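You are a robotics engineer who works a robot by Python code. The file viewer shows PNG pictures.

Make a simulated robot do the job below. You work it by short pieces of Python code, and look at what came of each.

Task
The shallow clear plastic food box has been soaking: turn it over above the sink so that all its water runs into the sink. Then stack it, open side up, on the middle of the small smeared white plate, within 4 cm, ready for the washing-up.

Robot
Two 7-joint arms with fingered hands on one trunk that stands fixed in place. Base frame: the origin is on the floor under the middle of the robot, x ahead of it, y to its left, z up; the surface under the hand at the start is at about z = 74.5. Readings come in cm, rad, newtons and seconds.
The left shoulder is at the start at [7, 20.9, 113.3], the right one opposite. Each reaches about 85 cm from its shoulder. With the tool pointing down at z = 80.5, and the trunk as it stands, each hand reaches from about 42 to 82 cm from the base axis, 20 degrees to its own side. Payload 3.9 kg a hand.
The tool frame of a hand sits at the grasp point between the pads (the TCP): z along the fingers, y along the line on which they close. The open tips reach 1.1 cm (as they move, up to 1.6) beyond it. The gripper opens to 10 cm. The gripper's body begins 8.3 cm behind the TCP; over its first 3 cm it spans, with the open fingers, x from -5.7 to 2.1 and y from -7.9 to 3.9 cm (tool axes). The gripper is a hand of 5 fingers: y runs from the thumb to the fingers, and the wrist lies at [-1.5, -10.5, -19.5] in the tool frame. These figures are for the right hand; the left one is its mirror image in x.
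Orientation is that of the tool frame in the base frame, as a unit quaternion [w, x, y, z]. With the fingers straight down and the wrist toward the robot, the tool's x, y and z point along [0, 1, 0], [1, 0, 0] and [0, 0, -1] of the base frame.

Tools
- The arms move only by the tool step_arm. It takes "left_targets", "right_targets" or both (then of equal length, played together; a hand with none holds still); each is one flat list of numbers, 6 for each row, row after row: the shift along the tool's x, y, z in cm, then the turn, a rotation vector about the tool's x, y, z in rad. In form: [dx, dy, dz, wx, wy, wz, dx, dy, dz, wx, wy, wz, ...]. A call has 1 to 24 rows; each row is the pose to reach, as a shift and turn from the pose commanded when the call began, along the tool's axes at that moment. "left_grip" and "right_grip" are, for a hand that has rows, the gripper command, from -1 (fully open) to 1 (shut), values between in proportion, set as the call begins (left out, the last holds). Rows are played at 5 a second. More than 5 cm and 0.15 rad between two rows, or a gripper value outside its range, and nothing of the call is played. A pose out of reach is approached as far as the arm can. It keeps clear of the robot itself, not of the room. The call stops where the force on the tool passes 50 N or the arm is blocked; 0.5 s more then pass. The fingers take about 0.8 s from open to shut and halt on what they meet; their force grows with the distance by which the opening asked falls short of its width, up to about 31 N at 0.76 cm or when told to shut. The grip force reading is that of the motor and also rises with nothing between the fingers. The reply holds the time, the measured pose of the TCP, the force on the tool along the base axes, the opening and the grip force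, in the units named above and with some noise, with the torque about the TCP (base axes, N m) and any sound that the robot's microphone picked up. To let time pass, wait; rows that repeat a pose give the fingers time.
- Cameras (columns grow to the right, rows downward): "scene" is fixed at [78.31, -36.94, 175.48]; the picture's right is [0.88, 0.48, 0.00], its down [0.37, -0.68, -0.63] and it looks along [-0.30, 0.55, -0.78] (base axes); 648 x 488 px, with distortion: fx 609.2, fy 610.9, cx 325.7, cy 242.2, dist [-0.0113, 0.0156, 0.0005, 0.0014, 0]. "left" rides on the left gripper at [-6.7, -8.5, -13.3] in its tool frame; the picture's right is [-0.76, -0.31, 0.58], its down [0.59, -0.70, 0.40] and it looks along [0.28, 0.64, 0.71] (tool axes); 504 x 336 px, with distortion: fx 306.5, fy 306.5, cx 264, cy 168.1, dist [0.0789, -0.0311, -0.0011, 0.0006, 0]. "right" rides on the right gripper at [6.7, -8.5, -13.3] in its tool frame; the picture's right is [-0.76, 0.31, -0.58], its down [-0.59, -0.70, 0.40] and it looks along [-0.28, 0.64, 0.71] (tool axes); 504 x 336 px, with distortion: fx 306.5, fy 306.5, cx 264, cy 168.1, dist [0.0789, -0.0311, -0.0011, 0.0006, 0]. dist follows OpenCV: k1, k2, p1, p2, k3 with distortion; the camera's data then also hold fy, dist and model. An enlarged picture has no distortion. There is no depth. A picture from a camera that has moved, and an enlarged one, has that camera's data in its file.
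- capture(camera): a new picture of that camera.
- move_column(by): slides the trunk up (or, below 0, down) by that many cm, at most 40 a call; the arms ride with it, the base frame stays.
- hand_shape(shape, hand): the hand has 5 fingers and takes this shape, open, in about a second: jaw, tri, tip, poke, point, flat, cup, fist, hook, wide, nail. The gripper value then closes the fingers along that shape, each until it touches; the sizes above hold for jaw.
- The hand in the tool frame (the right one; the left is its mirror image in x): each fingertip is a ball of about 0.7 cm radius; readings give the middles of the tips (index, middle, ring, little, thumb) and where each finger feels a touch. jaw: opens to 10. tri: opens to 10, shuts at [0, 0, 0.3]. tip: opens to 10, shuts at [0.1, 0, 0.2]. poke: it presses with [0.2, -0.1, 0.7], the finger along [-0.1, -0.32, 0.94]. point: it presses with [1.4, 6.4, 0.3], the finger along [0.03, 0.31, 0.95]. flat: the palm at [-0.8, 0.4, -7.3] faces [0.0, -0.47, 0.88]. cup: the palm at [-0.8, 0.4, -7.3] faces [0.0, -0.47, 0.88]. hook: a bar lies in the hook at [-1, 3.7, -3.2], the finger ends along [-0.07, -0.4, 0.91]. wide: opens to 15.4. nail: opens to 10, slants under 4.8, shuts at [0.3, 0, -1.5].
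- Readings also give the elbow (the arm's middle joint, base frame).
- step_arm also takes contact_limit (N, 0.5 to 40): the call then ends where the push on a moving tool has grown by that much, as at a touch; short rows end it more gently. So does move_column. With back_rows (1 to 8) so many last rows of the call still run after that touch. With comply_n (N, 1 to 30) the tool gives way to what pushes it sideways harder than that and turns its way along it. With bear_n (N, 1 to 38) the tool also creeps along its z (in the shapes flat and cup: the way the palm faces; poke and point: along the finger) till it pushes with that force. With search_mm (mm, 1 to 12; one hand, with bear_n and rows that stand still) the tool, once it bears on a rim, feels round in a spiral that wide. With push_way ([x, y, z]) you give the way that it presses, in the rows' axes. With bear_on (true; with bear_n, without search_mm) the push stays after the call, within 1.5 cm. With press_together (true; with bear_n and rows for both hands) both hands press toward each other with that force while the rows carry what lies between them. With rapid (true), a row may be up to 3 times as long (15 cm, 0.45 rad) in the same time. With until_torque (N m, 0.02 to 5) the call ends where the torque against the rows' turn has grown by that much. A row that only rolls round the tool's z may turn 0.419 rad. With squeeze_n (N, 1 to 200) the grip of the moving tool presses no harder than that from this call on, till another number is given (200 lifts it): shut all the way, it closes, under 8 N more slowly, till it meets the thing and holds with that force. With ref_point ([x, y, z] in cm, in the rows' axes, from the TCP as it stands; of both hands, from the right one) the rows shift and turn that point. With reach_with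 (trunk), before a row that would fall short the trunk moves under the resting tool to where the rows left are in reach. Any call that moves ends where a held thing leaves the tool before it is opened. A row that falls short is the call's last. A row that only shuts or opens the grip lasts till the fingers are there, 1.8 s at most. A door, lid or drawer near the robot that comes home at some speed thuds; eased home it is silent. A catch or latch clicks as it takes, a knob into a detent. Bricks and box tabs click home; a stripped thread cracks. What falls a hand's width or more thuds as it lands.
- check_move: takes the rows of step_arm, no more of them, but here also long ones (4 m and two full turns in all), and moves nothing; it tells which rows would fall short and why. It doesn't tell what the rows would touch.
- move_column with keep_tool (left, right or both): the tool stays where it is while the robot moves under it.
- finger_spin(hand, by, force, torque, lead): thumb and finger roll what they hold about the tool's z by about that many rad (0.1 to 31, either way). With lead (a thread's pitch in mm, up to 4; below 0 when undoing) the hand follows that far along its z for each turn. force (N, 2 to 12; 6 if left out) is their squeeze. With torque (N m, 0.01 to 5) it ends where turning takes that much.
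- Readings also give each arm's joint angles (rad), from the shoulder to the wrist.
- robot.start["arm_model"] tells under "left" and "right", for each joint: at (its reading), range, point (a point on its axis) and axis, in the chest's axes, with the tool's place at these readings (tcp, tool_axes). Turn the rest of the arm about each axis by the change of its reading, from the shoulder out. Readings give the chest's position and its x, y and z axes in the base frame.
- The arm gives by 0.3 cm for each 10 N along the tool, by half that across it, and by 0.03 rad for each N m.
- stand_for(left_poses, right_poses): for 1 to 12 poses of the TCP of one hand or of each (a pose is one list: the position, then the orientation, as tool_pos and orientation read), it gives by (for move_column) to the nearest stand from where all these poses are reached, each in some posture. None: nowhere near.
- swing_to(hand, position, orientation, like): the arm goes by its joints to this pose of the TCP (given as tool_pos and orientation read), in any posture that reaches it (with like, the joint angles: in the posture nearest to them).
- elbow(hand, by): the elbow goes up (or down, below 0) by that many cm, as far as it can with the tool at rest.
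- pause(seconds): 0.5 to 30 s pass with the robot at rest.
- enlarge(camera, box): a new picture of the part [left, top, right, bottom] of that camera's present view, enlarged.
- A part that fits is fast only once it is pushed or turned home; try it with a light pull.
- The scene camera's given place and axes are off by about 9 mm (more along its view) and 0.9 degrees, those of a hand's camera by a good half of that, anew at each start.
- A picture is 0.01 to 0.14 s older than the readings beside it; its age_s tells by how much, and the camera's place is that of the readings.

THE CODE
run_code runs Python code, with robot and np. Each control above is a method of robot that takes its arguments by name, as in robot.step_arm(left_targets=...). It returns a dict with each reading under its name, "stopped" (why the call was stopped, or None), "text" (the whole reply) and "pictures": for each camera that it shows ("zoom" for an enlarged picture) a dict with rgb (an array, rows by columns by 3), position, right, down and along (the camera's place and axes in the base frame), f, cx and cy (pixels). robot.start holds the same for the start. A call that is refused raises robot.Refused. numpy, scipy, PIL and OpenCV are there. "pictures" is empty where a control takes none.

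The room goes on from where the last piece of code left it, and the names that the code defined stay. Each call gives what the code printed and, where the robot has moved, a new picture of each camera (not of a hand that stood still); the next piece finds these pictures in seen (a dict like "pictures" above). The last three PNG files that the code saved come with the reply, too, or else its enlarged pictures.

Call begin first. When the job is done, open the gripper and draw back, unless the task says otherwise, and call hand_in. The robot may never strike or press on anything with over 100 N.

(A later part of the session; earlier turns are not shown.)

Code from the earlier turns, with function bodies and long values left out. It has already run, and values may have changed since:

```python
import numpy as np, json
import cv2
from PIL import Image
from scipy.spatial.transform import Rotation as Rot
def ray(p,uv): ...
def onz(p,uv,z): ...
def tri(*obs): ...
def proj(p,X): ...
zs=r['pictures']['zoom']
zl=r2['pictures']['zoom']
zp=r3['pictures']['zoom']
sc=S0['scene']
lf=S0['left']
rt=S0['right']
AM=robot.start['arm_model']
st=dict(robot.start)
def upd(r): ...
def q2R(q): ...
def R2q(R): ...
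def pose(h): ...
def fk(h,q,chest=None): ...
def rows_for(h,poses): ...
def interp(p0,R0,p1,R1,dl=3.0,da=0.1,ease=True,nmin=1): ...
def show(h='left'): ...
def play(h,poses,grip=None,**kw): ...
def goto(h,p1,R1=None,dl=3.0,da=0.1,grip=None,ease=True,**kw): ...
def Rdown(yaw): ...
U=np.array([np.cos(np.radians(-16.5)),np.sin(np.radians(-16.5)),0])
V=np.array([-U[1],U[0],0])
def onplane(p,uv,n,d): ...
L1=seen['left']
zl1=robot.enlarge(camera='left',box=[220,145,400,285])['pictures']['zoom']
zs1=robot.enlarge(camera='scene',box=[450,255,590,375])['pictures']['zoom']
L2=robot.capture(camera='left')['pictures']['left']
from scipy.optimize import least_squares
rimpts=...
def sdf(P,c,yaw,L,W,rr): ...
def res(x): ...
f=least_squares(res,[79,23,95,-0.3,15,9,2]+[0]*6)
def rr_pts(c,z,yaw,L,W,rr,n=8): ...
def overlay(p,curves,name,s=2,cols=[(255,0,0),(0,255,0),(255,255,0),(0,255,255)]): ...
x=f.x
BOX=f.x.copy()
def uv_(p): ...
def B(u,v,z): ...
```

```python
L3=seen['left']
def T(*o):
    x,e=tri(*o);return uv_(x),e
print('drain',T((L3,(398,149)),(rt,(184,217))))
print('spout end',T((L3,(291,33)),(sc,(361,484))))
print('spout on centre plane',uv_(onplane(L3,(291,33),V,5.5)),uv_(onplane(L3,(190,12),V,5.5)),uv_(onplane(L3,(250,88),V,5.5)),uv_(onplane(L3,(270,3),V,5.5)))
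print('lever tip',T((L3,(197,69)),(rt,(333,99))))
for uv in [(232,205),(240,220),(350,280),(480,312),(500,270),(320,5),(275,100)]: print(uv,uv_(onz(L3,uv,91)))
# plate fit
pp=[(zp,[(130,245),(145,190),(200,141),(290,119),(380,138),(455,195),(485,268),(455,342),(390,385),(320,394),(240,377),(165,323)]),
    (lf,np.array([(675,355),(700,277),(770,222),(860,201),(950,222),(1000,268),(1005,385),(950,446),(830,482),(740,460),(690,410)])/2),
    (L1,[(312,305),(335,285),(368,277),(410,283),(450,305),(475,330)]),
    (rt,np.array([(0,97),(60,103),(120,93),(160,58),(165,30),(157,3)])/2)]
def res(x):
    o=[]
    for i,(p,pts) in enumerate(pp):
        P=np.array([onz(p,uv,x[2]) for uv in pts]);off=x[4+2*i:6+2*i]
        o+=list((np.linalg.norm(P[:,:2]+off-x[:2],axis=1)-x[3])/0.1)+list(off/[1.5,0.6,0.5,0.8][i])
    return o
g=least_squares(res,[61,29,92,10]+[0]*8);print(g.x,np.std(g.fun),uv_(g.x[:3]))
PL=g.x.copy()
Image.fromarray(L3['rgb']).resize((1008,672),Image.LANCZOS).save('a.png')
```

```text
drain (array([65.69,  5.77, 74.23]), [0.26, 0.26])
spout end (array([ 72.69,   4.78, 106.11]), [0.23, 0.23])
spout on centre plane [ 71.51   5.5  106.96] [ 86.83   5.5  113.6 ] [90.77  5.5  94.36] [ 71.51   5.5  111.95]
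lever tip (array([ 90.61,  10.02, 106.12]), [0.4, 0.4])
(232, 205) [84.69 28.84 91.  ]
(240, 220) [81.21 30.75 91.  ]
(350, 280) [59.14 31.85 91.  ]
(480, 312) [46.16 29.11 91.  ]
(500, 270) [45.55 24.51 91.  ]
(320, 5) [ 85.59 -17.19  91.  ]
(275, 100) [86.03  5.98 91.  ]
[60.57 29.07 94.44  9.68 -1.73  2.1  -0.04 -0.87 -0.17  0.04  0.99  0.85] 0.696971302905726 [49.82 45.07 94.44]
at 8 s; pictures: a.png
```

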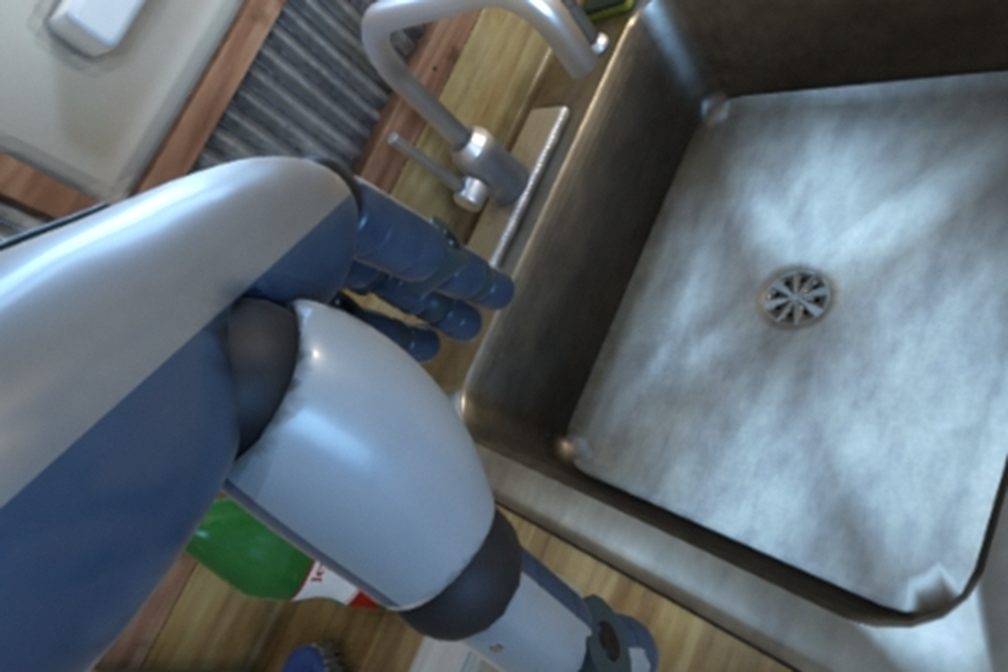

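```python
def ik_step(h,q,p,R,chest,qref=None,it=60):
    rng=np.array(AM[h]['range']);q=np.array(q,float)
    for _ in range(it):
        t,Rt,P,A=fk(h,q,chest)
        e=np.r_[(p-t)/30,Rot.from_matrix(R@Rt.T).as_rotvec()]
        if np.linalg.norm(e)<1e-4:break
        J=np.vstack([np.cross(A,t-P).T/30,A.T])
        dq=J.T@np.linalg.solve(J@J.T+1e-3*np.eye(6),e)
        q=np.clip(q+np.clip(dq,-0.2,0.2),rng[:,0],rng[:,1])
    return q,np.linalg.norm(e[:3])*30,np.linalg.norm(e[3:])
def Rax(a,deg): return Rot.from_rotvec(np.array(a)*np.radians(deg)).as_matrix()
RG=Rdown(-16.5)
ch=np.array([0,0,113.4])
q,e1,e2=ik_step('left',[2.227,0.726,1.208,1.215,-0.862,-1.405,0.576],B(69,44.8,94),RG,ch);print('grasp',q,e1,e2,uv_(fk('left',q,ch)[2][3]))
qg=q
q,e1,e2=ik_step('left',qg,B(50,45,96),RG,ch);print('place',q,e1,e2,uv_(fk('left',q,ch)[2][3]))
for sgn in (-1,1):
  for yaw in (-16.5,-40):
    print('sgn',sgn,'yaw',yaw)
    R0=Rdown(yaw);q=qg
    for th in range(0,181,10):
        z=np.interp(th,[0,90,120,180],[102,104,108,121])
        q,e1,e2=ik_step('left',q,B(60,15,z),Rax(R0[:,1],sgn*th)@R0,ch)
        P=fk('left',q,ch)[2]
        if th%30==0:print(th,q,round(e1,2),round(e2,2),'elbow',uv_(P[3]),'wrist',uv_(P[5]))
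```

```text
grasp [ 1.62  0.29  1.32  0.35 -0.86 -1.07 -0.02] 0.001480097407643547 3.2403697690032986e-05 [ 26.48  35.36 114.03]
place [ 2.34  1.05  0.66  1.7  -1.18 -0.8   0.45] 4.764213143483334e-05 1.2075468045069082e-06 [  6.53  48.8  122.76]
sgn -1 yaw -16.5
0 [ 2.12  0.34  1.09  1.51 -1.25 -1.06  1.21] 0.0 0.0 elbow [ 22.3   35.87 126.94] wrist [ 49.48  16.49 121.5 ]
30 [ 1.92  0.6   1.26  1.54 -1.08 -0.78  0.97] 0.0 0.0 elbow [ 19.92  42.31 121.17] wrist [ 49.48  26.05 118.81]
60 [ 1.54  0.74  1.57  1.5  -0.69 -0.62  0.57] 0.0 0.0 elbow [ 18.1   45.21 112.68] wrist [ 49.48  32.64 111.79]
90 [ 1.07  0.69  1.98  1.42 -0.24 -0.66  0.2 ] 0.0 0.0 elbow [ 16.93  43.69 103.01] wrist [ 49.47  34.5  102.5 ]
120 [ 0.78  0.5   2.29  1.37  0.08 -0.73  0.06] 0.0 0.0 elbow [16.59 38.98 96.06] wrist [49.47 31.14 96.95]
150 [ 0.61  0.22  2.52  1.42  0.29 -0.68 -0.04] 0.0 0.0 elbow [17.08 31.47 91.41] wrist [49.47 23.45 96.87]
180 [ 0.59 -0.07  2.57  1.45  0.84 -0.68 -0.43] 0.01 0.0 elbow [19.01 23.71 90.95] wrist [ 49.47  13.5  101.5 ]
sgn -1 yaw -40
0 [ 2.1   0.39  1.07  1.45 -0.97 -0.88  0.5 ] 0.0 0.0 elbow [ 21.86  37.17 126.22] wrist [ 50.94  20.57 121.5 ]
30 [ 1.82  0.49  1.32  1.22 -0.5  -1.04  0.25] 0.0 0.0 elbow [ 22.67  40.   119.41] wrist [ 54.75  29.33 118.8 ]
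60 [ 1.57  0.46  1.52  0.96 -0.07 -1.27  0.2 ] 0.0 0.0 elbow [ 23.84  39.52 113.14] wrist [ 57.38  35.37 111.78]
90 [ 1.34  0.38  1.69  0.76  0.3  -1.48  0.29] 0.0 0.0 elbow [ 24.66  37.25 107.39] wrist [ 58.12  37.08 102.5 ]
120 [ 1.17  0.36  1.85  0.83  0.57 -1.44  0.4 ] 0.0 0.0 elbow [ 23.66  36.59 103.28] wrist [56.79 34.   96.95]
150 [ 1.01  0.39  2.01  1.15  0.8  -1.14  0.33] 0.0 0.0 elbow [21.51 36.87 99.68] wrist [53.72 26.95 96.86]
180 [ 0.81  0.26  2.26  1.46  1.09 -0.79  0.  ] 0.0 0.0 elbow [20.28 33.12 95.09] wrist [ 49.75  17.82 101.5 ]
sgn 1 yaw -16.5
0 [ 2.12  0.34  1.09  1.51 -1.25 -1.06  1.21] 0.0 0.0 elbow [ 22.3   35.87 126.94] wrist [ 49.48  16.49 121.5 ]
30 [ 2.22  0.03  0.98  1.41 -1.26 -1.39  1.3 ] 0.0 0.0 elbow [ 24.3   27.16 129.5 ] wrist [ 49.48   6.54 120.3 ]
60 [ 2.21 -0.29  0.83  1.27 -1.25 -1.69  1.31] 0.0 0.0 elbow [ 25.65  18.69 127.88] wrist [ 49.48  -1.14 114.38]
90 [ 1.97 -0.4   0.8   1.13 -1.44 -2.15  1.31] 0.0 0.0 elbow [ 28.03  16.28 121.37] wrist [ 49.48  -4.5  105.49]
120 [ 1.84 -0.4   0.72  1.11 -1.68 -2.44  1.18] 0.0 0.0 elbow [ 28.87  16.7  118.12] wrist [49.48 -2.63 99.54]
150 [ 1.97 -0.39  0.5   1.26 -1.88 -2.45  0.97] 0.0 0.0 elbow [ 28.33  17.39 121.07] wrist [49.48  3.95 98.36]
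180 [ 2.18 -0.4   0.24  1.45 -2.17 -2.31  0.75] 0.0 0.0 elbow [ 26.43  17.17 125.97] wrist [ 49.48  13.5  101.5 ]
sgn 1 yaw -40
0 [ 2.1   0.39  1.07  1.45 -0.97 -0.88  0.5 ] 0.0 0.0 elbow [ 21.86  37.17 126.22] wrist [ 50.94  20.57 121.5 ]
30 [ 2.35  0.13  0.85  1.6  -1.38 -0.89  0.88] 0.0 0.0 elbow [ 21.24  29.75 132.39] wrist [ 46.98  11.44 120.3 ]
60 [ 2.46 -0.19  0.72  1.66 -1.61 -1.13  1.22] 0.0 0.0 elbow [ 21.33  20.45 133.76] wrist [ 43.91   4.39 114.38]
90 [ 2.35 -0.4   0.63  1.63 -1.72 -1.6   1.39] 0.0 0.0 elbow [ 23.72  15.36 129.8 ] wrist [ 42.58   1.31 105.49]
120 [ 2.16 -0.4   0.56  1.57 -1.87 -2.09  1.39] 0.0 0.0 elbow [ 26.42  16.35 125.63] wrist [43.32  3.02 99.54]
150 [ 2.14 -0.4   0.37  1.53 -2.07 -2.31  1.3 ] 0.0 0.0 elbow [ 26.79  16.92 125.1 ] wrist [45.95  9.07 98.36]
180 [ 2.18 -0.4   0.12  1.46 -2.34 -2.37  1.17] 0.0 0.0 elbow [ 26.47  17.52 126.02] wrist [ 49.76  17.83 101.5 ]
at 8 s; pictures: none, as the robot has not moved
```

```python
goto('left',B(60,38,114),RG);show()
r=upd(robot.hand_shape(shape='wide',hand='left'));print(r['text'])
for gv in (-0.5,-0.15,0.0,-0.5):
    r=upd(robot.step_arm(left_targets=[0]*12,left_grip=gv));print(gv,r['left_grip_width'],r['left_fingertips'])
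print(robot.check_move(left_targets=rows_for('left',[(B(69,44.8,104),RG),(B(69,44.8,93.5),RG),(B(69,44.8,100),RG),(B(60,20,104),RG)]))['text'])
```

```text
left t 11.0 pos [ 68.36  19.5  113.95] y [ 0.96 -0.28 -0.  ] z [-0.  0. -1.] F [0.2, -0.1, 0.3] T [-0.03, -0.02, -0.03] w 9.99 gf 0.1 
  q [2.149, 0.651, 1.215, 1.159, -0.902, -1.333, 0.565] elbow [28.35, 35.9, 126.01] chest [-0.1, -0.05, 113.3] stopped None
t: 11.9
left_tool_pos: [68.36, 19.5, 113.95]
left_orientation: [-0.001, 0.801, 0.598, -0.001]
left_contact_force: [-0.5, -0.2, -0.2]
left_torque: [0.0, -0.01, -0.01]
left_grip_width: 15.24
left_grip_force: 0.1
left_shape: wide
left_fingertips: [[-0.64, 8.28, -1.97], [1.11, 8.3, -1.5], [2.73, 8.12, -1.6], [4.65, 7.5, -3.95], [-0.01, -8.49, -1.37]]
left_joint angles: [2.147, 0.653, 1.216, 1.159, -0.904, -1.333, 0.565]
left_elbow: [28.19, 36.32, 126.07]
right_tool_pos: [41.55, -11.97, 123.58]
right_orientation: [-0.001, 0.633, 0.775, 0.0]
right_contact_force: [0.2, 0.0, 0.0]
right_torque: [0.0, 0.01, -0.01]
right_grip_width: 10.0
right_grip_force: 0.1
right_shape: jaw
right_fingertips: [[0.67, 5.55, 0.08], [-1.08, 5.62, 0.44], [-2.8, 5.78, 0.02], [-4.2, 5.23, -2.15], [-0.03, -5.79, 0.32]]
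right_joint angles: [2.96, 0.878, 1.0, 2.002, -0.593, -1.592, 1.257]
right_elbow: [12.35, -41.51, 133.11]
trunk travel left (down, up): [-77.5, 6.5]
chest position: [-0.1, -0.05, 113.3]
chest axes: [[1.0, 0.0, 0.0], [0.0, 1.0, 0.0], [0.0, 0.0, 1.0]]
-0.5 11.4 [[-0.52, 6.31, -0.38], [1.08, 6.42, 0.02], [2.82, 6.43, -0.42], [4.3, 6.01, -2.59], [0.02, -6.62, -0.16]]
-0.15 8.82 [[-0.62, 5.09, 0.17], [1.1, 5.07, 0.44], [2.69, 5.2, 0.03], [4.34, 4.96, -1.86], [0.05, -5.14, 0.34]]
0.0 7.32 [[-0.58, 4.58, 0.23], [1.16, 4.53, 0.35], [2.67, 4.64, -0.01], [4.27, 4.62, -1.71], [-0.02, -4.61, 0.29]]
-0.5 11.57 [[-0.64, 6.3, -0.47], [1.07, 6.45, -0.05], [2.81, 6.43, -0.43], [4.24, 6.1, -2.54], [-0.11, -6.62, -0.11]]
left hand would fall short: row 1 (row 1: the arm is stretched; short by 0.8 cm and 0.0 rad; another posture of the arm reaches the last pose; with reach_with the robot looks for a place from which the rows are in reach)
left fingertips at the last pose, as now bent (base frame): [[69.2, -0.3, 104.5], [69.8, 1.3, 104.1], [70.3, 2.9, 104.4], [70.3, 4.5, 106.6], [57.0, 3.9, 104.0]]
at 17 s; pictures: scene, left
```

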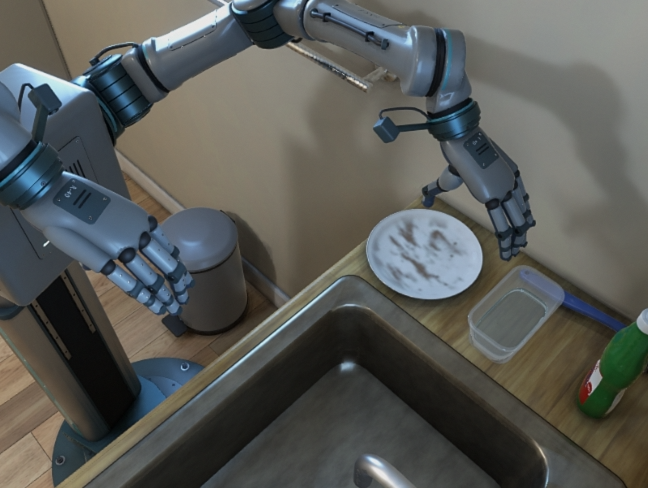

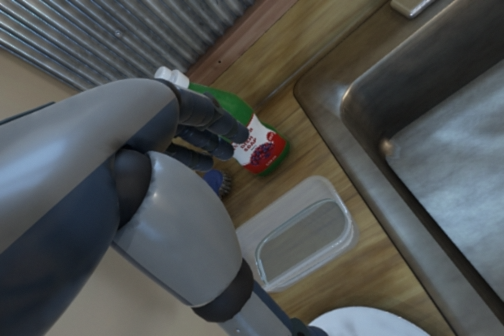

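```python
upd(robot.move_column(by=4));show()
goto('right',(38,-23,127),Rdown(22));show('right')
RG2=Rax(U,5)@Rax(V,-3)@RG
print(RG2[:,2]@U,RG2[:,2]@V)
print(robot.check_move(left_targets=rows_for('left',[(B(69,44,104),RG2),(B(69,44,93.3),RG2),(B(69,44,102),RG2),(B(58.5,12,104),RG2)]))['text'])
def pour_pose(th,R0,dz=0):
    from scipy.interpolate import PchipInterpolator as PI
    v=PI([0,50,90,180],[11,11.5,15,16])(th)
    z=PI([0,50,90,120,150,180],[101,102,104.5,110,119,125])(th)
    return B(58.5,float(v),float(z)+dz),Rax(U,-th)@R0
print(robot.check_move(left_targets=rows_for('left',[pour_pose(t,RG2) for t in range(0,181,15)]))['text'])
```

```text
left t 18.5 pos [ 68.48  19.45 117.76] y [ 0.96 -0.28 -0.  ] z [-0.  0. -1.] F [-0.6, -0.5, 0.7] T [0.0, 0.02, -0.02] w 11.57 gf 0.0 
  q [2.135, 0.656, 1.234, 1.161, -0.916, -1.34, 0.571] elbow [28.44, 36.48, 129.75] chest [0.09, -0.01, 117.41] stopped None
right t 20.4 pos [ 37.95 -22.95 127.19] y [0.93 0.38 0.01] z [ 0.01 -0.   -1.  ] F [-0.5, 0.1, -0.7] T [0.03, 0.0, -0.03] w 10.0 gf 0.0 
  q [2.67, 1.342, 1.4, 2.068, -0.506, -1.988, 1.107] elbow [11.66, -48.46, 125.12] chest [0.16, 0.05, 117.05] stopped None
0.05233595624294382 0.08703629883128322
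every row is in reach
left fingertips at the last pose, as now bent (base frame): [[65.4, -7.5, 104.7], [66.1, -5.9, 104.5], [66.5, -4.3, 104.9], [66.4, -3.0, 107.2], [53.2, -3.3, 103.7]]
every row is in reach
left fingertips at the last pose, as now bent (base frame): [[66.8, -2.5, 124.2], [66.5, -4.2, 124.4], [66.0, -5.8, 124.0], [65.2, -6.9, 121.7], [54.3, 0.5, 125.2]]
at 20 s; pictures: scene, right, left
```

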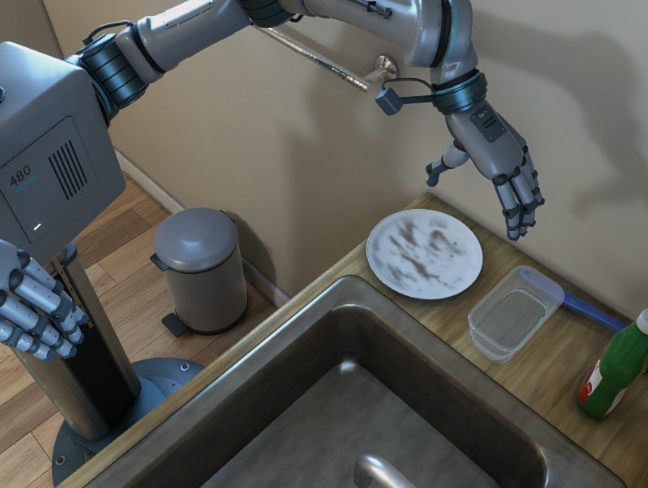

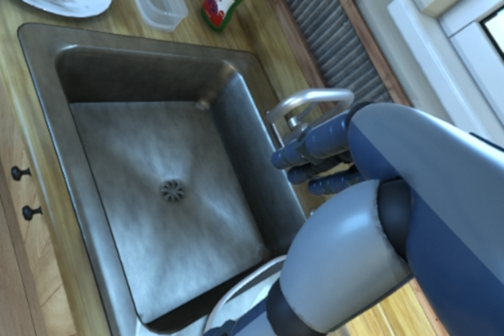

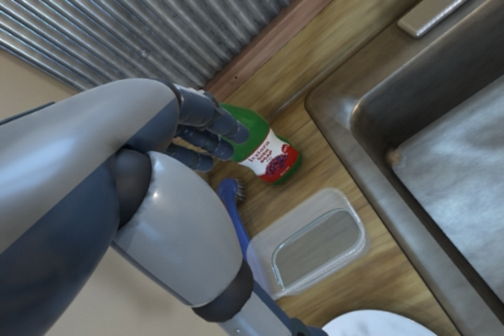

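```python
goto('left',B(58.5,20,112),RG2)
goto('left',*pour_pose(0,RG2,2));show()
def armrep():
    P=fk('left',st['left_joint angles'])[2]
    print('   elbow',uv_(P[3]),'wrist',uv_(P[5]),'q',st['left_joint angles'],'F',st['left_contact_force'])
armrep()
for a,b in ((0,35),(35,70),(70,105)):
    r=play('left',[pour_pose(t,RG2,2) for t in np.linspace(a,b,8)[1:]],contact_limit=10);armrep()
    if r['stopped']:break
show()
```

```text
left t 24.8 pos [ 59.28  -6.05 103.1 ] y [ 0.96 -0.29  0.05] z [ 0.08  0.08 -0.99] F [0.1, -0.8, -0.3] T [0.01, -0.01, 0.0] w 11.57 gf 0.1 
  q [2.149, 0.229, 1.042, 1.604, -1.419, -1.066, 1.445] elbow [32.27, 24.96, 131.66] chest [0.02, 0.06, 117.32] stopped None
   elbow [ 23.42  32.98 131.72] wrist [ 47.05  10.8  122.06] q [2.149, 0.229, 1.042, 1.604, -1.419, -1.066, 1.445] F [0.1, -0.8, -0.3]
   elbow [ 20.3  41.8 125.4] wrist [ 46.93  21.92 119.11] q [1.939, 0.581, 1.175, 1.688, -1.393, -0.621, 1.251] F [0.0, 0.3, -1.1]
   elbow [ 16.7   45.95 113.9 ] wrist [ 47.    31.1  111.67] q [1.41, 0.794, 1.623, 1.625, -0.815, -0.45, 0.579] F [-1.0, 0.7, 0.2]
   elbow [ 14.65  42.87 102.93] wrist [ 47.16  33.63 104.11] q [0.853, 0.674, 2.199, 1.513, -0.26, -0.599, 0.19] F [-0.2, 0.6, -0.6]
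left t 31.0 pos [ 60.55  -1.95 108.95] y [ 0.97 -0.24 -0.01] z [-0.23 -0.96  0.18] F [-0.2, 0.6, -0.6] T [-0.01, -0.01, 0.01] w 11.57 gf 0.1 
  q [0.853, 0.674, 2.199, 1.513, -0.26, -0.599, 0.19] elbow [26.02, 36.91, 102.63] chest [-0.02, -0.03, 117.41] stopped None
at 31 s; pictures: scene, left
```

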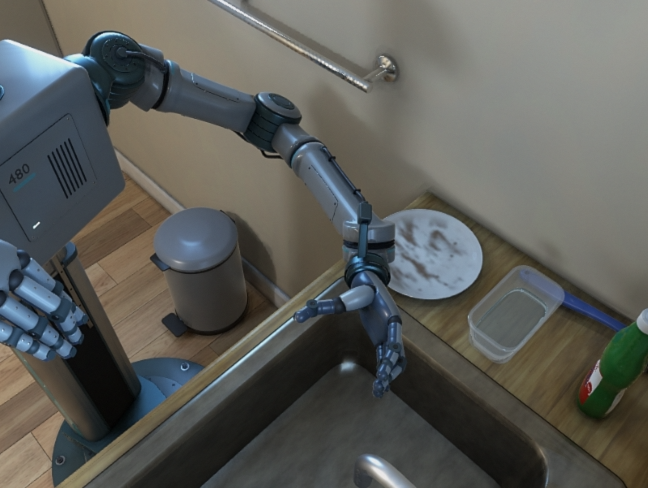

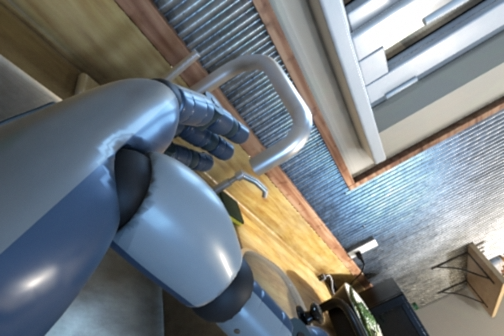

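```python
from scipy.interpolate import PchipInterpolator as PI
Z=np.array([0,0,1.])
def pour_pose(th,R0,dz=0):
    v=PI([0,50,90,180],[11,11,14,16])(th)
    z=PI([0,50,90,120,150,180],[102,103.5,106.5,112,120,126])(th)
    return B(59,float(v),float(z)+dz),Rax(Z,-18)@Rax(U,-th)@R0
r=goto('left',*pour_pose(105,RG2),contact_limit=10);armrep()
for a,b in ((105,130),(130,155),(155,180)):
    r=play('left',[pour_pose(t,RG2) for t in np.linspace(a,b,7)[1:]],contact_limit=10);armrep()
    if r['stopped']:break
show()
Image.fromarray(robot.capture(camera='right')['pictures']['right']['rgb']).resize((1008,672),Image.LANCZOS).save('a.png')
```

```text
elbow [ 20.07  39.58 104.91] wrist [ 53.63  35.46 104.  ] q [1.023, 0.492, 2.129, 1.119, -0.084, -1.157, 0.365] F [0.5, 0.0, 0.9]
   elbow [ 19.33  38.48 102.49] wrist [ 52.66  32.75 102.58] q [0.916, 0.454, 2.229, 1.199, 0.166, -1.052, 0.398] F [-0.2, -0.2, -0.4]
   elbow [ 18.58  37.34 100.3 ] wrist [ 50.61  27.13 103.91] q [0.831, 0.422, 2.286, 1.396, 0.494, -0.812, 0.262] F [0.0, 0.1, 0.5]
   elbow [18.84 34.06 98.15] wrist [ 48.14  19.68 107.  ] q [0.75, 0.298, 2.347, 1.571, 1.021, -0.634, -0.155] F [-0.2, -0.1, -0.5]
left t 40.9 pos [ 61.15  -1.54 125.91] y [ 0.83 -0.56 -0.05] z [-0.01 -0.1   0.99] F [-0.2, -0.1, -0.5] T [-0.02, 0.01, 0.01] w 11.57 gf 0.1 
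  q [0.75, 0.298, 2.347, 1.571, 1.021, -0.634, -0.155] elbow [27.6, 27.58, 98.07] chest [0.01, 0.01, 117.34] stopped None
at 41 s; pictures: scene, left, a.png
```

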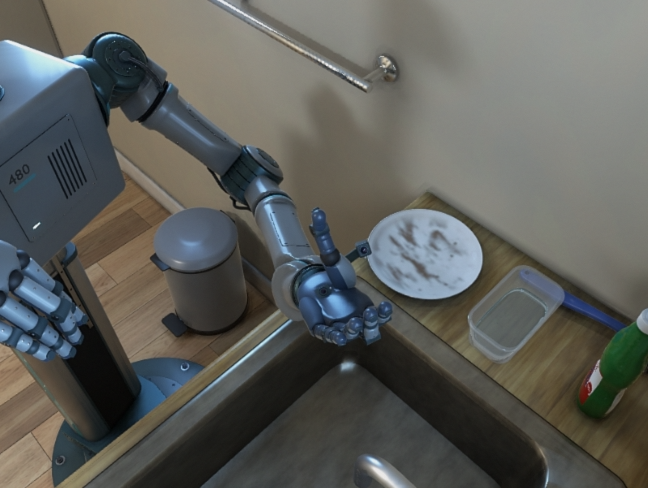

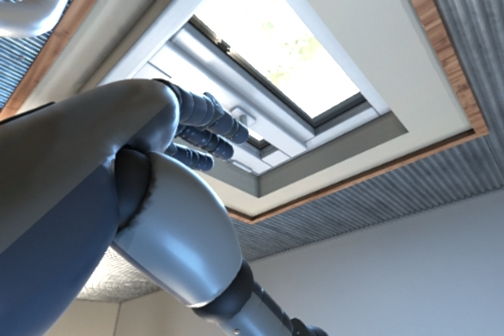

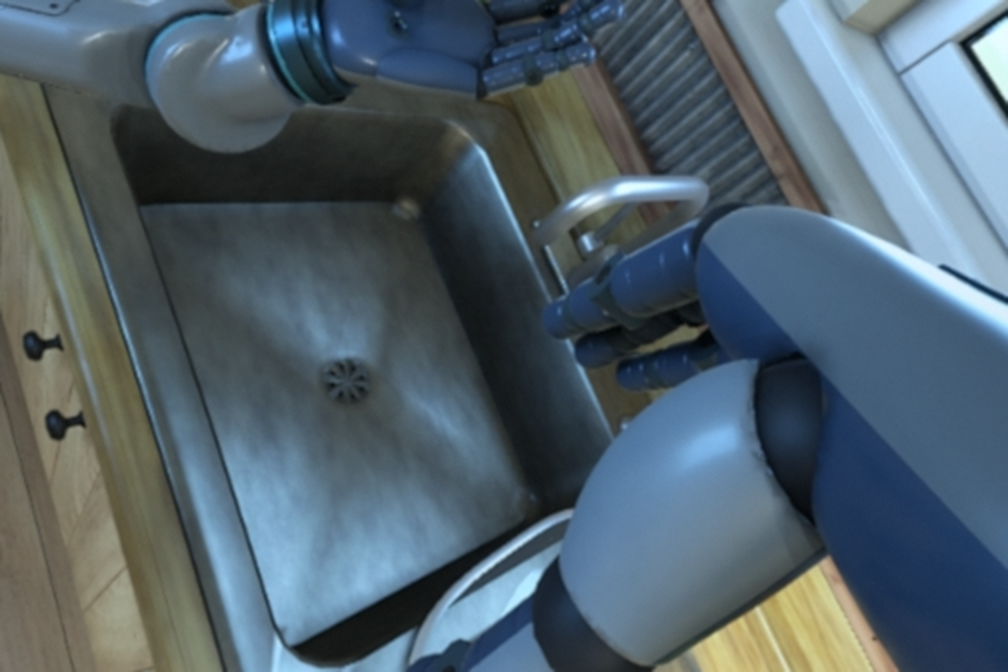

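```python
for a,b in ((180,140),(140,100),(100,70),(70,40),(40,0)):
    r=play('left',[pour_pose(t,RG2) for t in np.linspace(a,b,8)[1:]],contact_limit=10);armrep()
    if r['stopped']:break
if not r['stopped']:
    goto('left',B(60,24,110),RG2);armrep()
    goto('left',B(69,44,104),RG2,dl=2.5);armrep();show()
    goto('right',(38,-19,127),Rdown(36));show('right')
```

```text
elbow [ 19.31  40.74 105.28] wrist [ 51.58  30.79 103.39] q [1.044, 0.548, 1.976, 1.302, 0.642, -0.977, 0.182] F [1.3, 0.3, 0.2]
   elbow [ 20.92  41.49 109.92] wrist [ 53.77  35.53 104.53] q [1.265, 0.565, 1.703, 1.121, 0.272, -1.103, 0.129] F [-0.4, -0.1, -0.4]
   elbow [ 21.19  42.38 115.28] wrist [ 53.39  32.89 111.24] q [1.522, 0.597, 1.485, 1.258, -0.122, -0.894, 0.119] F [-0.1, 0.4, -1.1]
   elbow [ 21.86  40.53 123.62] wrist [ 51.76  26.03 117.3 ] q [1.878, 0.513, 1.15, 1.428, -0.525, -0.668, 0.267] F [0.8, 0.4, -0.1]
   elbow [ 21.16  28.2  136.33] wrist [ 47.85  14.31 120.91] q [2.391, 0.07, 0.675, 1.599, -1.025, -0.466, 0.756] F [-0.2, -0.5, 0.1]
   elbow [ 17.02  32.63 138.24] wrist [ 48.4   23.97 129.06] q [2.513, 0.251, 0.597, 1.532, -0.84, -0.716, 0.773] F [-0.8, 0.4, 0.4]
   elbow [ 24.27  37.18 124.12] wrist [ 57.4   43.8  122.68] q [1.909, 0.351, 0.827, 0.667, -0.628, -0.897, 0.066] F [-0.7, 0.5, 0.4]
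left t 60.6 pos [ 78.67  22.54 103.73] y [ 0.96 -0.29  0.05] z [ 0.08  0.07 -0.99] F [-0.7, 0.5, 0.4] T [0.03, 0.01, 0.02] w 11.57 gf 0.0 
  q [1.909, 0.351, 0.827, 0.667, -0.628, -0.897, 0.066] elbow [34.0, 28.74, 124.09] chest [-0.07, 0.03, 116.79] stopped None
right t 61.9 pos [ 37.94 -18.97 126.82] y [ 0.81  0.58 -0.01] z [-0.01 -0.   -1.  ] F [0.1, 0.4, 0.1] T [-0.01, 0.0, 0.01] w 10.0 gf 0.1 
  q [2.615, 1.271, 1.415, 2.04, -0.456, -1.859, 0.88] elbow [13.44, -47.59, 126.56] chest [-0.05, 0.04, 116.79] stopped None
at 62 s; pictures: scene, right, left
```

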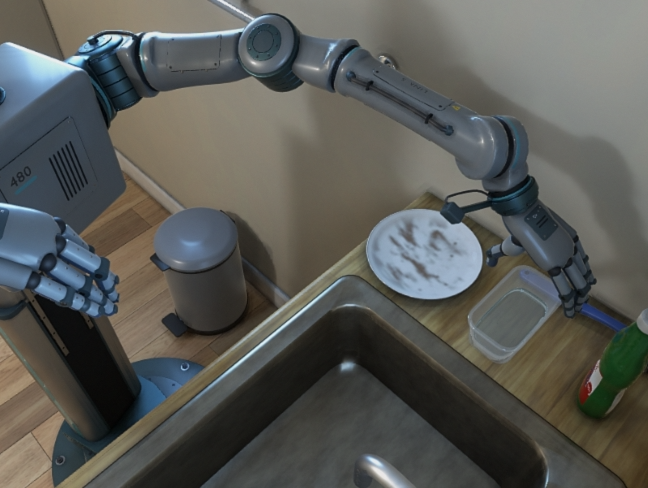

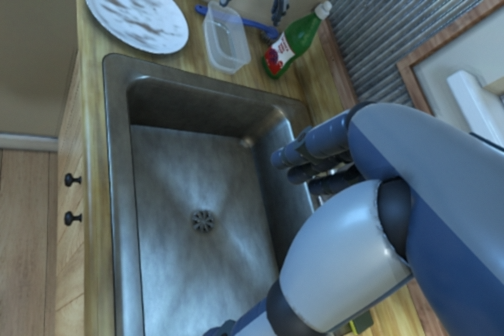

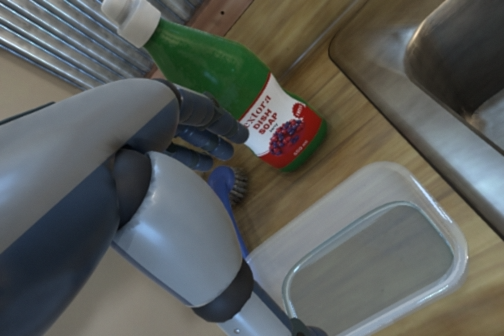

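```python
L4=seen['left'];S4=seen['scene'];R4=seen['right']
def tips(h='left'):
    p,R=pose(h);return np.array(st[h+'_fingertips'])@R.T+p
def overlay2(p,curves,pts,name,s=2):
    overlay(p,curves,name,s);im=np.array(Image.open(name))
    for X in pts:
        uv=(proj(p,X)[0]+0.5)*s-0.5;d=(X-np.array(p['position']))@np.array(p['along'])
        cv2.circle(im,tuple(np.round(uv).astype(int).tolist()),int(0.7*p['f']/d*s),(255,255,0),1,cv2.LINE_AA)
    Image.fromarray(im).save(name)
x=BOX
rim=rr_pts(x[:2],x[2],x[3],x[4],x[5],x[6])
overlay2(L4,[rim],tips(),'a.png')
zs4=robot.enlarge(camera='scene',box=[440,220,620,370])['pictures']['zoom']
overlay2(zs4,[rim],tips(),'b.png',s=1.5)
zr4=robot.enlarge(camera='right',box=[180,0,310,86])['pictures']['zoom']
overlay2(zr4,[rim],tips(),'c.png',s=2)
print(np.array([uv_(t) for t in tips()]))
```

```text
[[ 75.28  43.29 104.48]
 [ 75.45  45.03 104.22]
 [ 75.41  46.73 104.76]
 [ 74.97  47.96 106.96]
 [ 62.4   43.9  103.47]]
at 62 s; pictures: a.png, b.png, c.png
```

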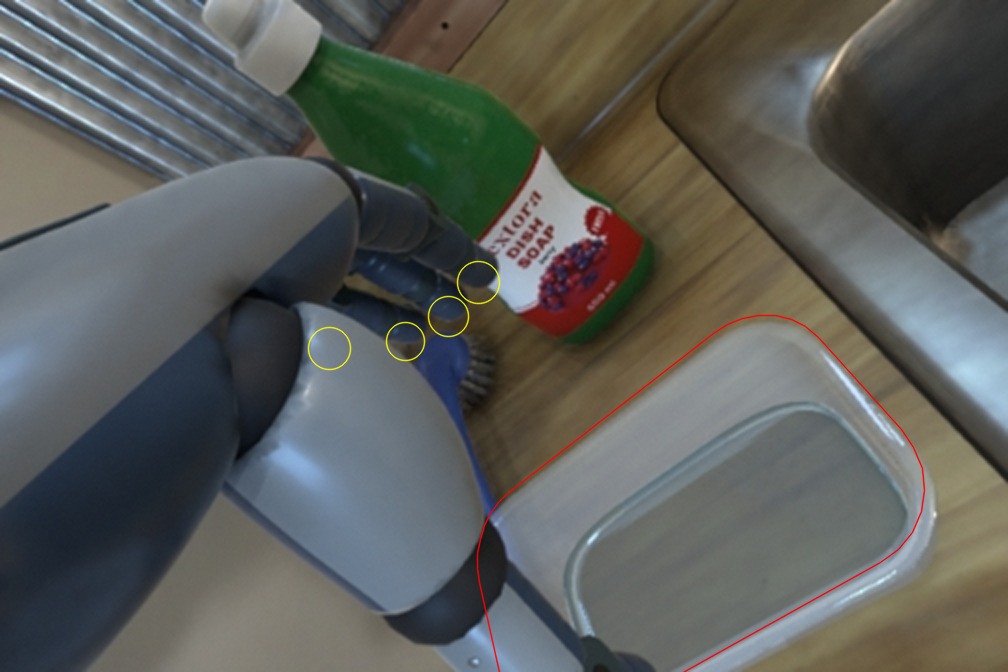

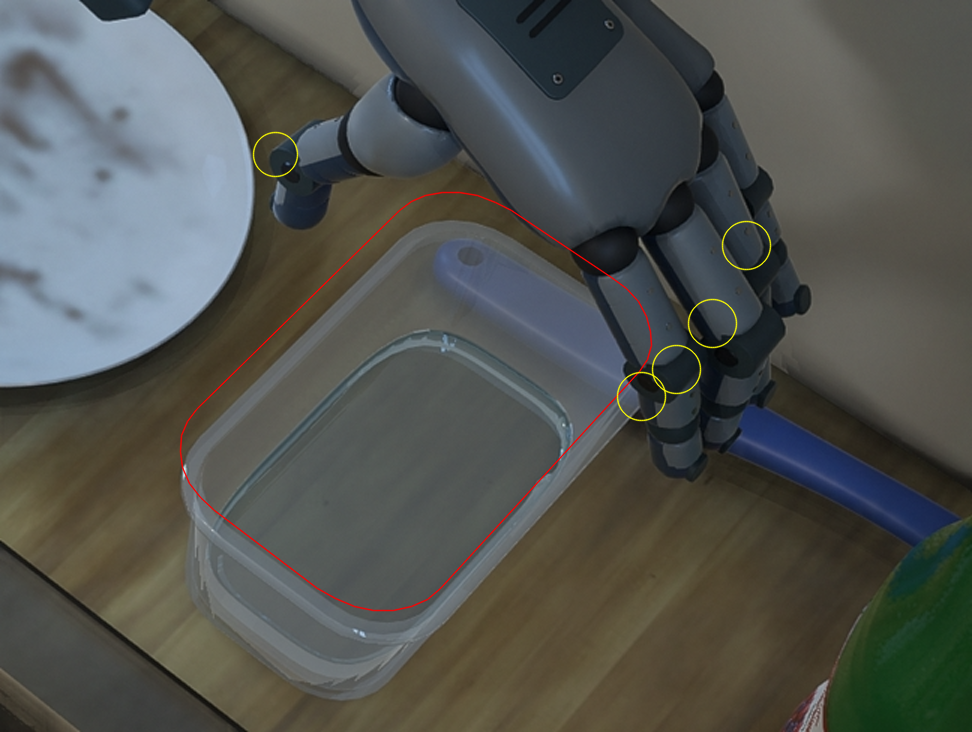

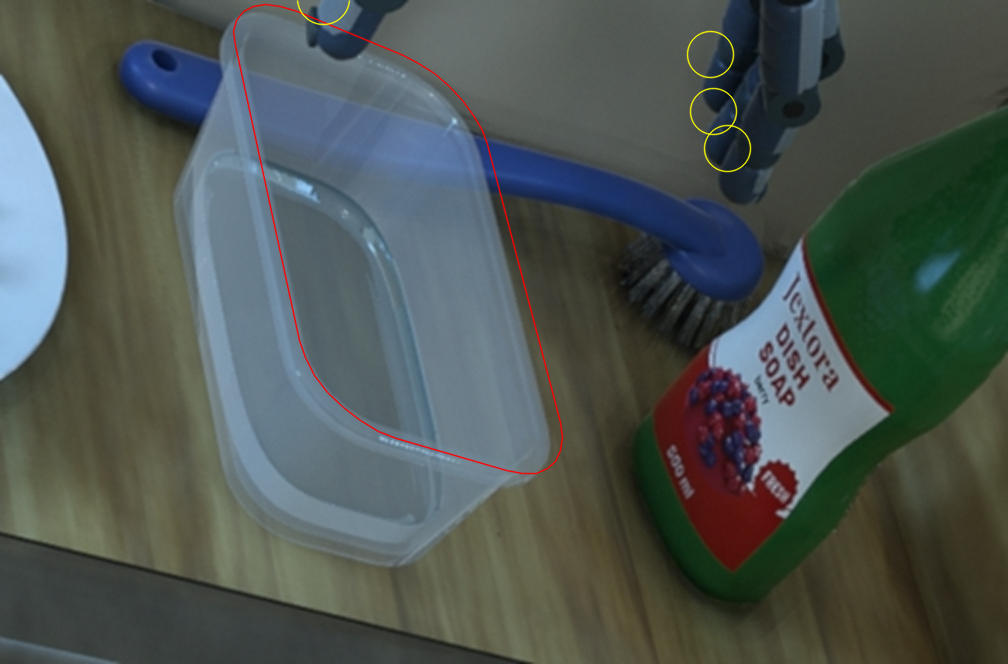

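```python
def corr(p,c):
    A=np.array([p['right'],p['down'],p['along']],float).T
    q=dict(p);q['position']=np.array(p['position'])+A@c[:3]
    A2=A@Rot.from_rotvec(c[3:]).as_matrix()
    q['right'],q['down'],q['along']=A2.T;return q
def h2(a,s): return (np.array(a,float)+0.5)/s-0.5
T4=tips()
def tips_of(d,h): return np.array(d[h+'_fingertips'])@q2R(d[h+'_orientation']).T+np.array(d[h+'_tool_pos'])
Tl0=tips_of(robot.start,'left');Tr0=tips_of(robot.start,'right')
known=[(1,L4,T4[0],h2((480,268),2),2),(1,L4,T4[1],h2((449,305),2),2),(1,L4,T4[2],h2((406,325),2),2),
(1,lf,Tl0[0],h2((494,288),2),2),(1,lf,Tl0[1],h2((460,321),2),2),(1,lf,Tl0[2],h2((421,345),2),2),
(2,rt,Tr0[0],h2((563,318),2),2),(2,rt,Tr0[1],h2((597,350),2),2),(2,rt,Tr0[2],h2((636,373),2),2),
(0,zs4,T4[4],h2((299,205),1.5),3),(0,zs4,T4[0],h2((678,456),1.5),3),(0,zs4,T4[1],h2((722,428),1.5),4),
(2,zr4,T4[4],h2((342,35),2),3),(2,zr4,T4[0],h2((742,180),2),3),
(0,sc,Tl0[4],h2((690,134),2),2),(0,sc,Tl0[0],h2((838,163),2),2)]
free=[[(0,zs,(339,103),2),(1,zl,(82,251),2),(2,zr4,h2((165,61),2),2),(0,zs4,h2((471,256),1.5),2)],
      [(1,L3,(398,149),1),(2,rt,(184,217),1),(2,R4,(203,221),1)]]
rims=[(1,rimpts[0][0],rimpts[0][1]),(0,rimpts[1][0],rimpts[1][1]),(1,rimpts[2][0],rimpts[2][1]),
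 (1,L4,h2([(500,512),(600,426),(700,346),(760,320),(810,330),(870,392),(925,460),(938,510),(915,570),(820,622),(730,668)],2)),
 (2,zr4,h2([(245,11),(222,35),(330,36),(420,72),(468,120),(500,230),(535,370),(550,440),(535,472)],2))]
pls=[(0,)+pp[0],(1,)+pp[1],(1,)+pp[2],(2,)+pp[3],(2,R4,[(85,0),(100,24),(130,44),(160,54),(182,49),(189,35),(183,13),(172,0)])]
def res(x):
    C=x[:18].reshape(3,6);bx=x[18:25];pl=x[25:29];F=x[29:].reshape(-1,3);o=[]
    for i,s in enumerate([(0.6,0.01),(0.35,0.006),(0.35,0.006)]): o+=list(C[i,:3]/s[0])+list(C[i,3:]/s[1])
    for i,p,X,uv,s in known:o+=list((proj(corr(p,C[i]),X)[0]-uv)/s)
    for X,ob in zip(F,free):
        for i,p,uv,s in ob:o+=list((proj(corr(p,C[i]),X)[0]-uv)/s)
    for i,p,pts in rims:
        pc=corr(p,C[i]);P=np.array([onz(pc,uv,bx[2]) for uv in pts]);o+=list(sdf(P,bx[:2],*bx[3:])/0.2)
    for i,p,pts in pls:
        pc=corr(p,C[i]);P=np.array([onz(pc,uv,pl[2]) for uv in pts]);o+=list((np.linalg.norm(P[:,:2]-pl[:2],axis=1)-pl[3])/0.25)
    return o
ba=least_squares(res,np.r_[np.zeros(18),BOX[:7],61,29,93,10,79,34,91,64,-13,74.5],loss='soft_l1')
C=ba.x[:18].reshape(3,6);bx=ba.x[18:25];pl=ba.x[25:29]
print(C[:,:3],np.degrees(C[:,3:]));print('box',bx,uv_(bx[:3]),np.degrees(bx[3]));print('plate',pl,uv_(pl[:3]));print(ba.x[29:].reshape(-1,3),np.std(ba.fun));print(ba.fun[18:64])
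rim=rr_pts(bx[:2],bx[2],*bx[3:])
circ=lambda c,z,r_:np.array([[c[0]+r_*np.cos(a),c[1]+r_*np.sin(a),z] for a in np.linspace(0,2*np.pi,60)])
overlay2(corr(L4,C[1]),[rim],T4,'a.png');overlay2(corr(zs4,C[0]),[rim,circ(pl,pl[2],pl[3])],T4,'b.png',s=1.5);overlay2(corr(zr4,C[2]),[rim,circ(pl,pl[2],pl[3])],T4,'c.png')
```

```text
[[-0.14 -0.25  1.6 ]
 [-0.07  0.41 -0.17]
 [-0.03 -0.25 -0.07]] [[ 0.89 -0.12  0.06]
 [-0.28  0.16  0.2 ]
 [ 0.37 -0.25 -0.21]]
box [77.92 23.77 96.85 -0.29 16.24  9.05  2.63] [67.96 44.92 96.85] -16.429914673906875
plate [60.56 30.05 92.99  9.97] [49.53 46.02 92.99]
[[ 77.32  34.57  92.43]
 [ 64.62 -12.38  74.18]] 0.5190339270622705
[-0.36 -0.09  0.04 -0.98  0.1   0.42 -0.01  0.59  0.8   0.7  -0.7  -0.47 -0.09 -0.04 -0.59  0.38  0.96 -0.11  0.35  0.69  0.01  0.07 -1.43  0.06
 -0.22 -1.06  0.13 -0.6   0.37  0.34 -0.49  0.02 -0.11  0.26  0.3   0.22  0.09 -0.48  0.16  0.04  0.19  0.13  0.03  0.06  0.29 -0.05]
at 62 s; pictures: a.png, b.png, c.png
```

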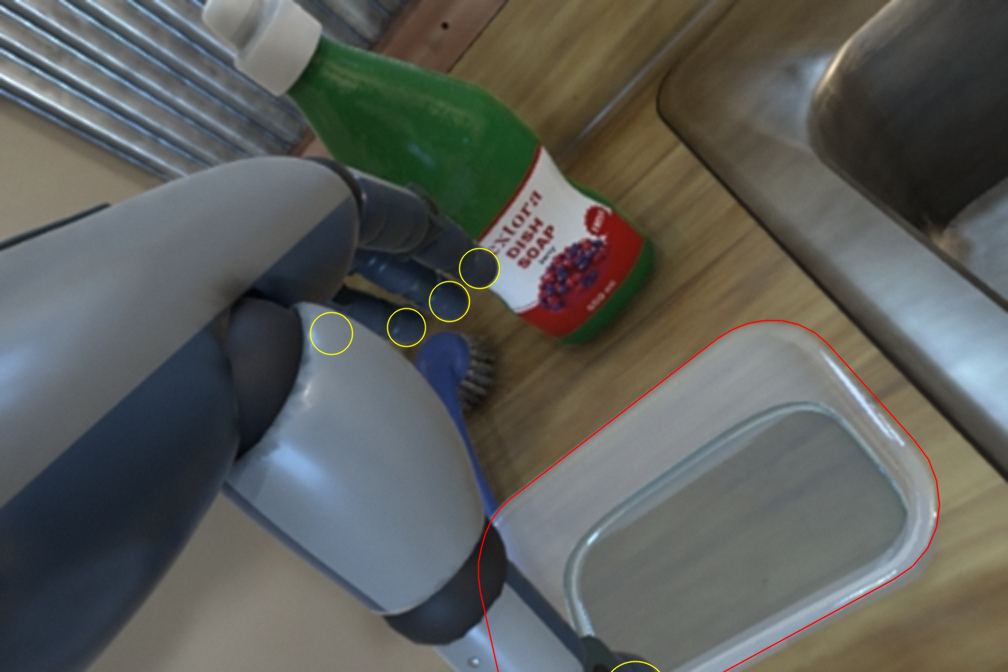

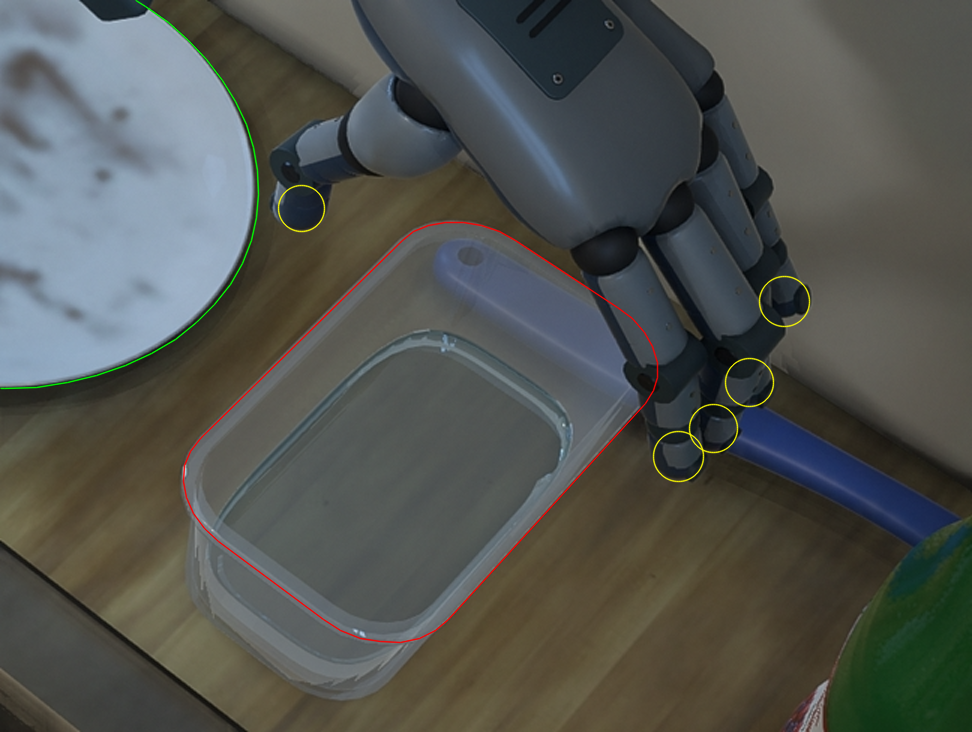

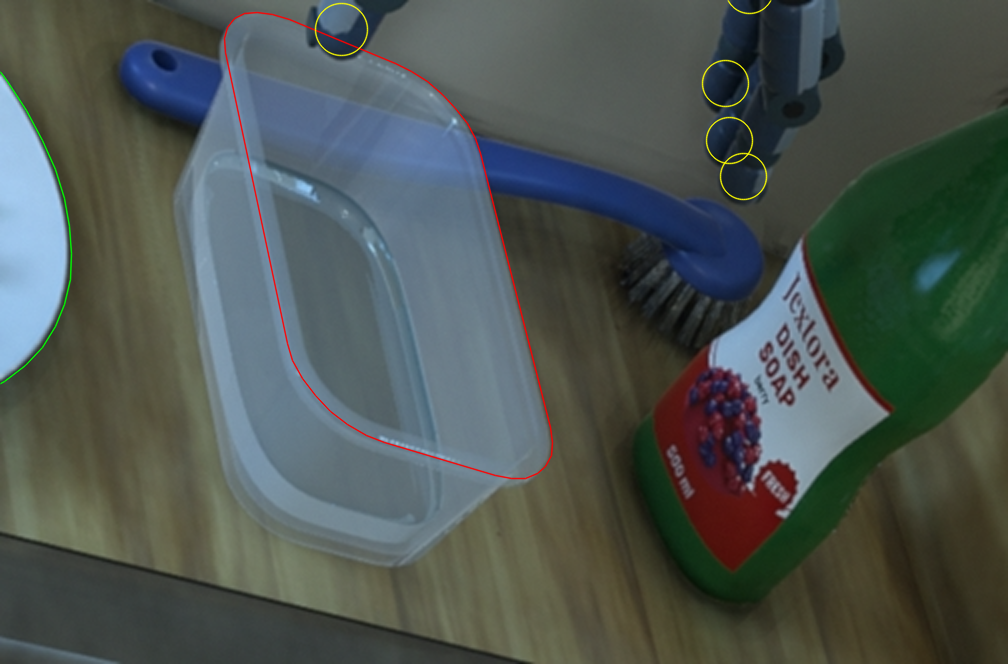

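```python
print(robot.check_move(left_targets=rows_for('left',[(B(68,44.2,102),RG),(B(68,44.2,93.9),RG)]))['text'])
goto('left',B(68.05,44.2,100.5),RG,dl=1.5,da=0.04);show();print(np.array([uv_(t) for t in tips()]))
r=goto('left',B(68.05,44.2,94.0),RG,dl=1.0,contact_limit=3);show();armrep();print(np.array([uv_(t) for t in tips()]))
zs5=robot.enlarge(camera='scene',box=[440,220,620,370])['pictures']['zoom']
zr5=robot.enlarge(camera='right',box=[180,0,310,86])['pictures']['zoom']
```

```text
every row is in reach
left fingertips at the last pose, as now bent (base frame): [[83.6, 20.7, 94.5], [84.2, 22.2, 94.1], [84.7, 23.9, 94.4], [84.8, 25.4, 96.6], [71.4, 24.9, 94.1]]
left t 63.4 pos [ 77.85  23.04 100.49] y [ 0.96 -0.29 -0.  ] z [-0.  0. -1.] F [0.4, 0.1, 0.3] T [-0.02, -0.02, -0.01] w 11.57 gf 0.0 
  q [1.824, 0.354, 0.878, 0.586, -0.538, -0.967, 0.012] elbow [34.5, 28.8, 121.58] chest [-0.06, 0.03, 116.79] stopped None
[[ 74.4   43.54 100.94]
 [ 74.55  45.25 100.53]
 [ 74.54  46.99 100.92]
 [ 74.22  48.41 103.03]
 [ 61.48  44.11 100.61]]
left t 67.2 pos [77.68 23.02 93.98] y [ 0.96 -0.28 -0.  ] z [-0.  0. -1.] F [0.0, 0.5, -0.4] T [0.02, -0.01, -0.01] w 11.57 gf 0.1 
  q [1.724, 0.351, 0.852, 0.588, -0.546, -0.84, -0.04] elbow [34.89, 28.62, 118.99] chest [-0.07, 0.03, 116.79] stopped None
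   elbow [ 25.14  37.39 119.1 ] wrist [ 57.45  45.64 113.45] q [1.724, 0.351, 0.852, 0.588, -0.546, -0.84, -0.04] F [0.0, 0.5, -0.4]
[[74.25 43.52 94.42]
 [74.39 45.23 94.  ]
 [74.36 46.97 94.38]
 [74.04 48.4  96.5 ]
 [61.32 44.   94.12]]
at 68 s; pictures: scene, left, 057_zoom.png, 058_zoom.png
```

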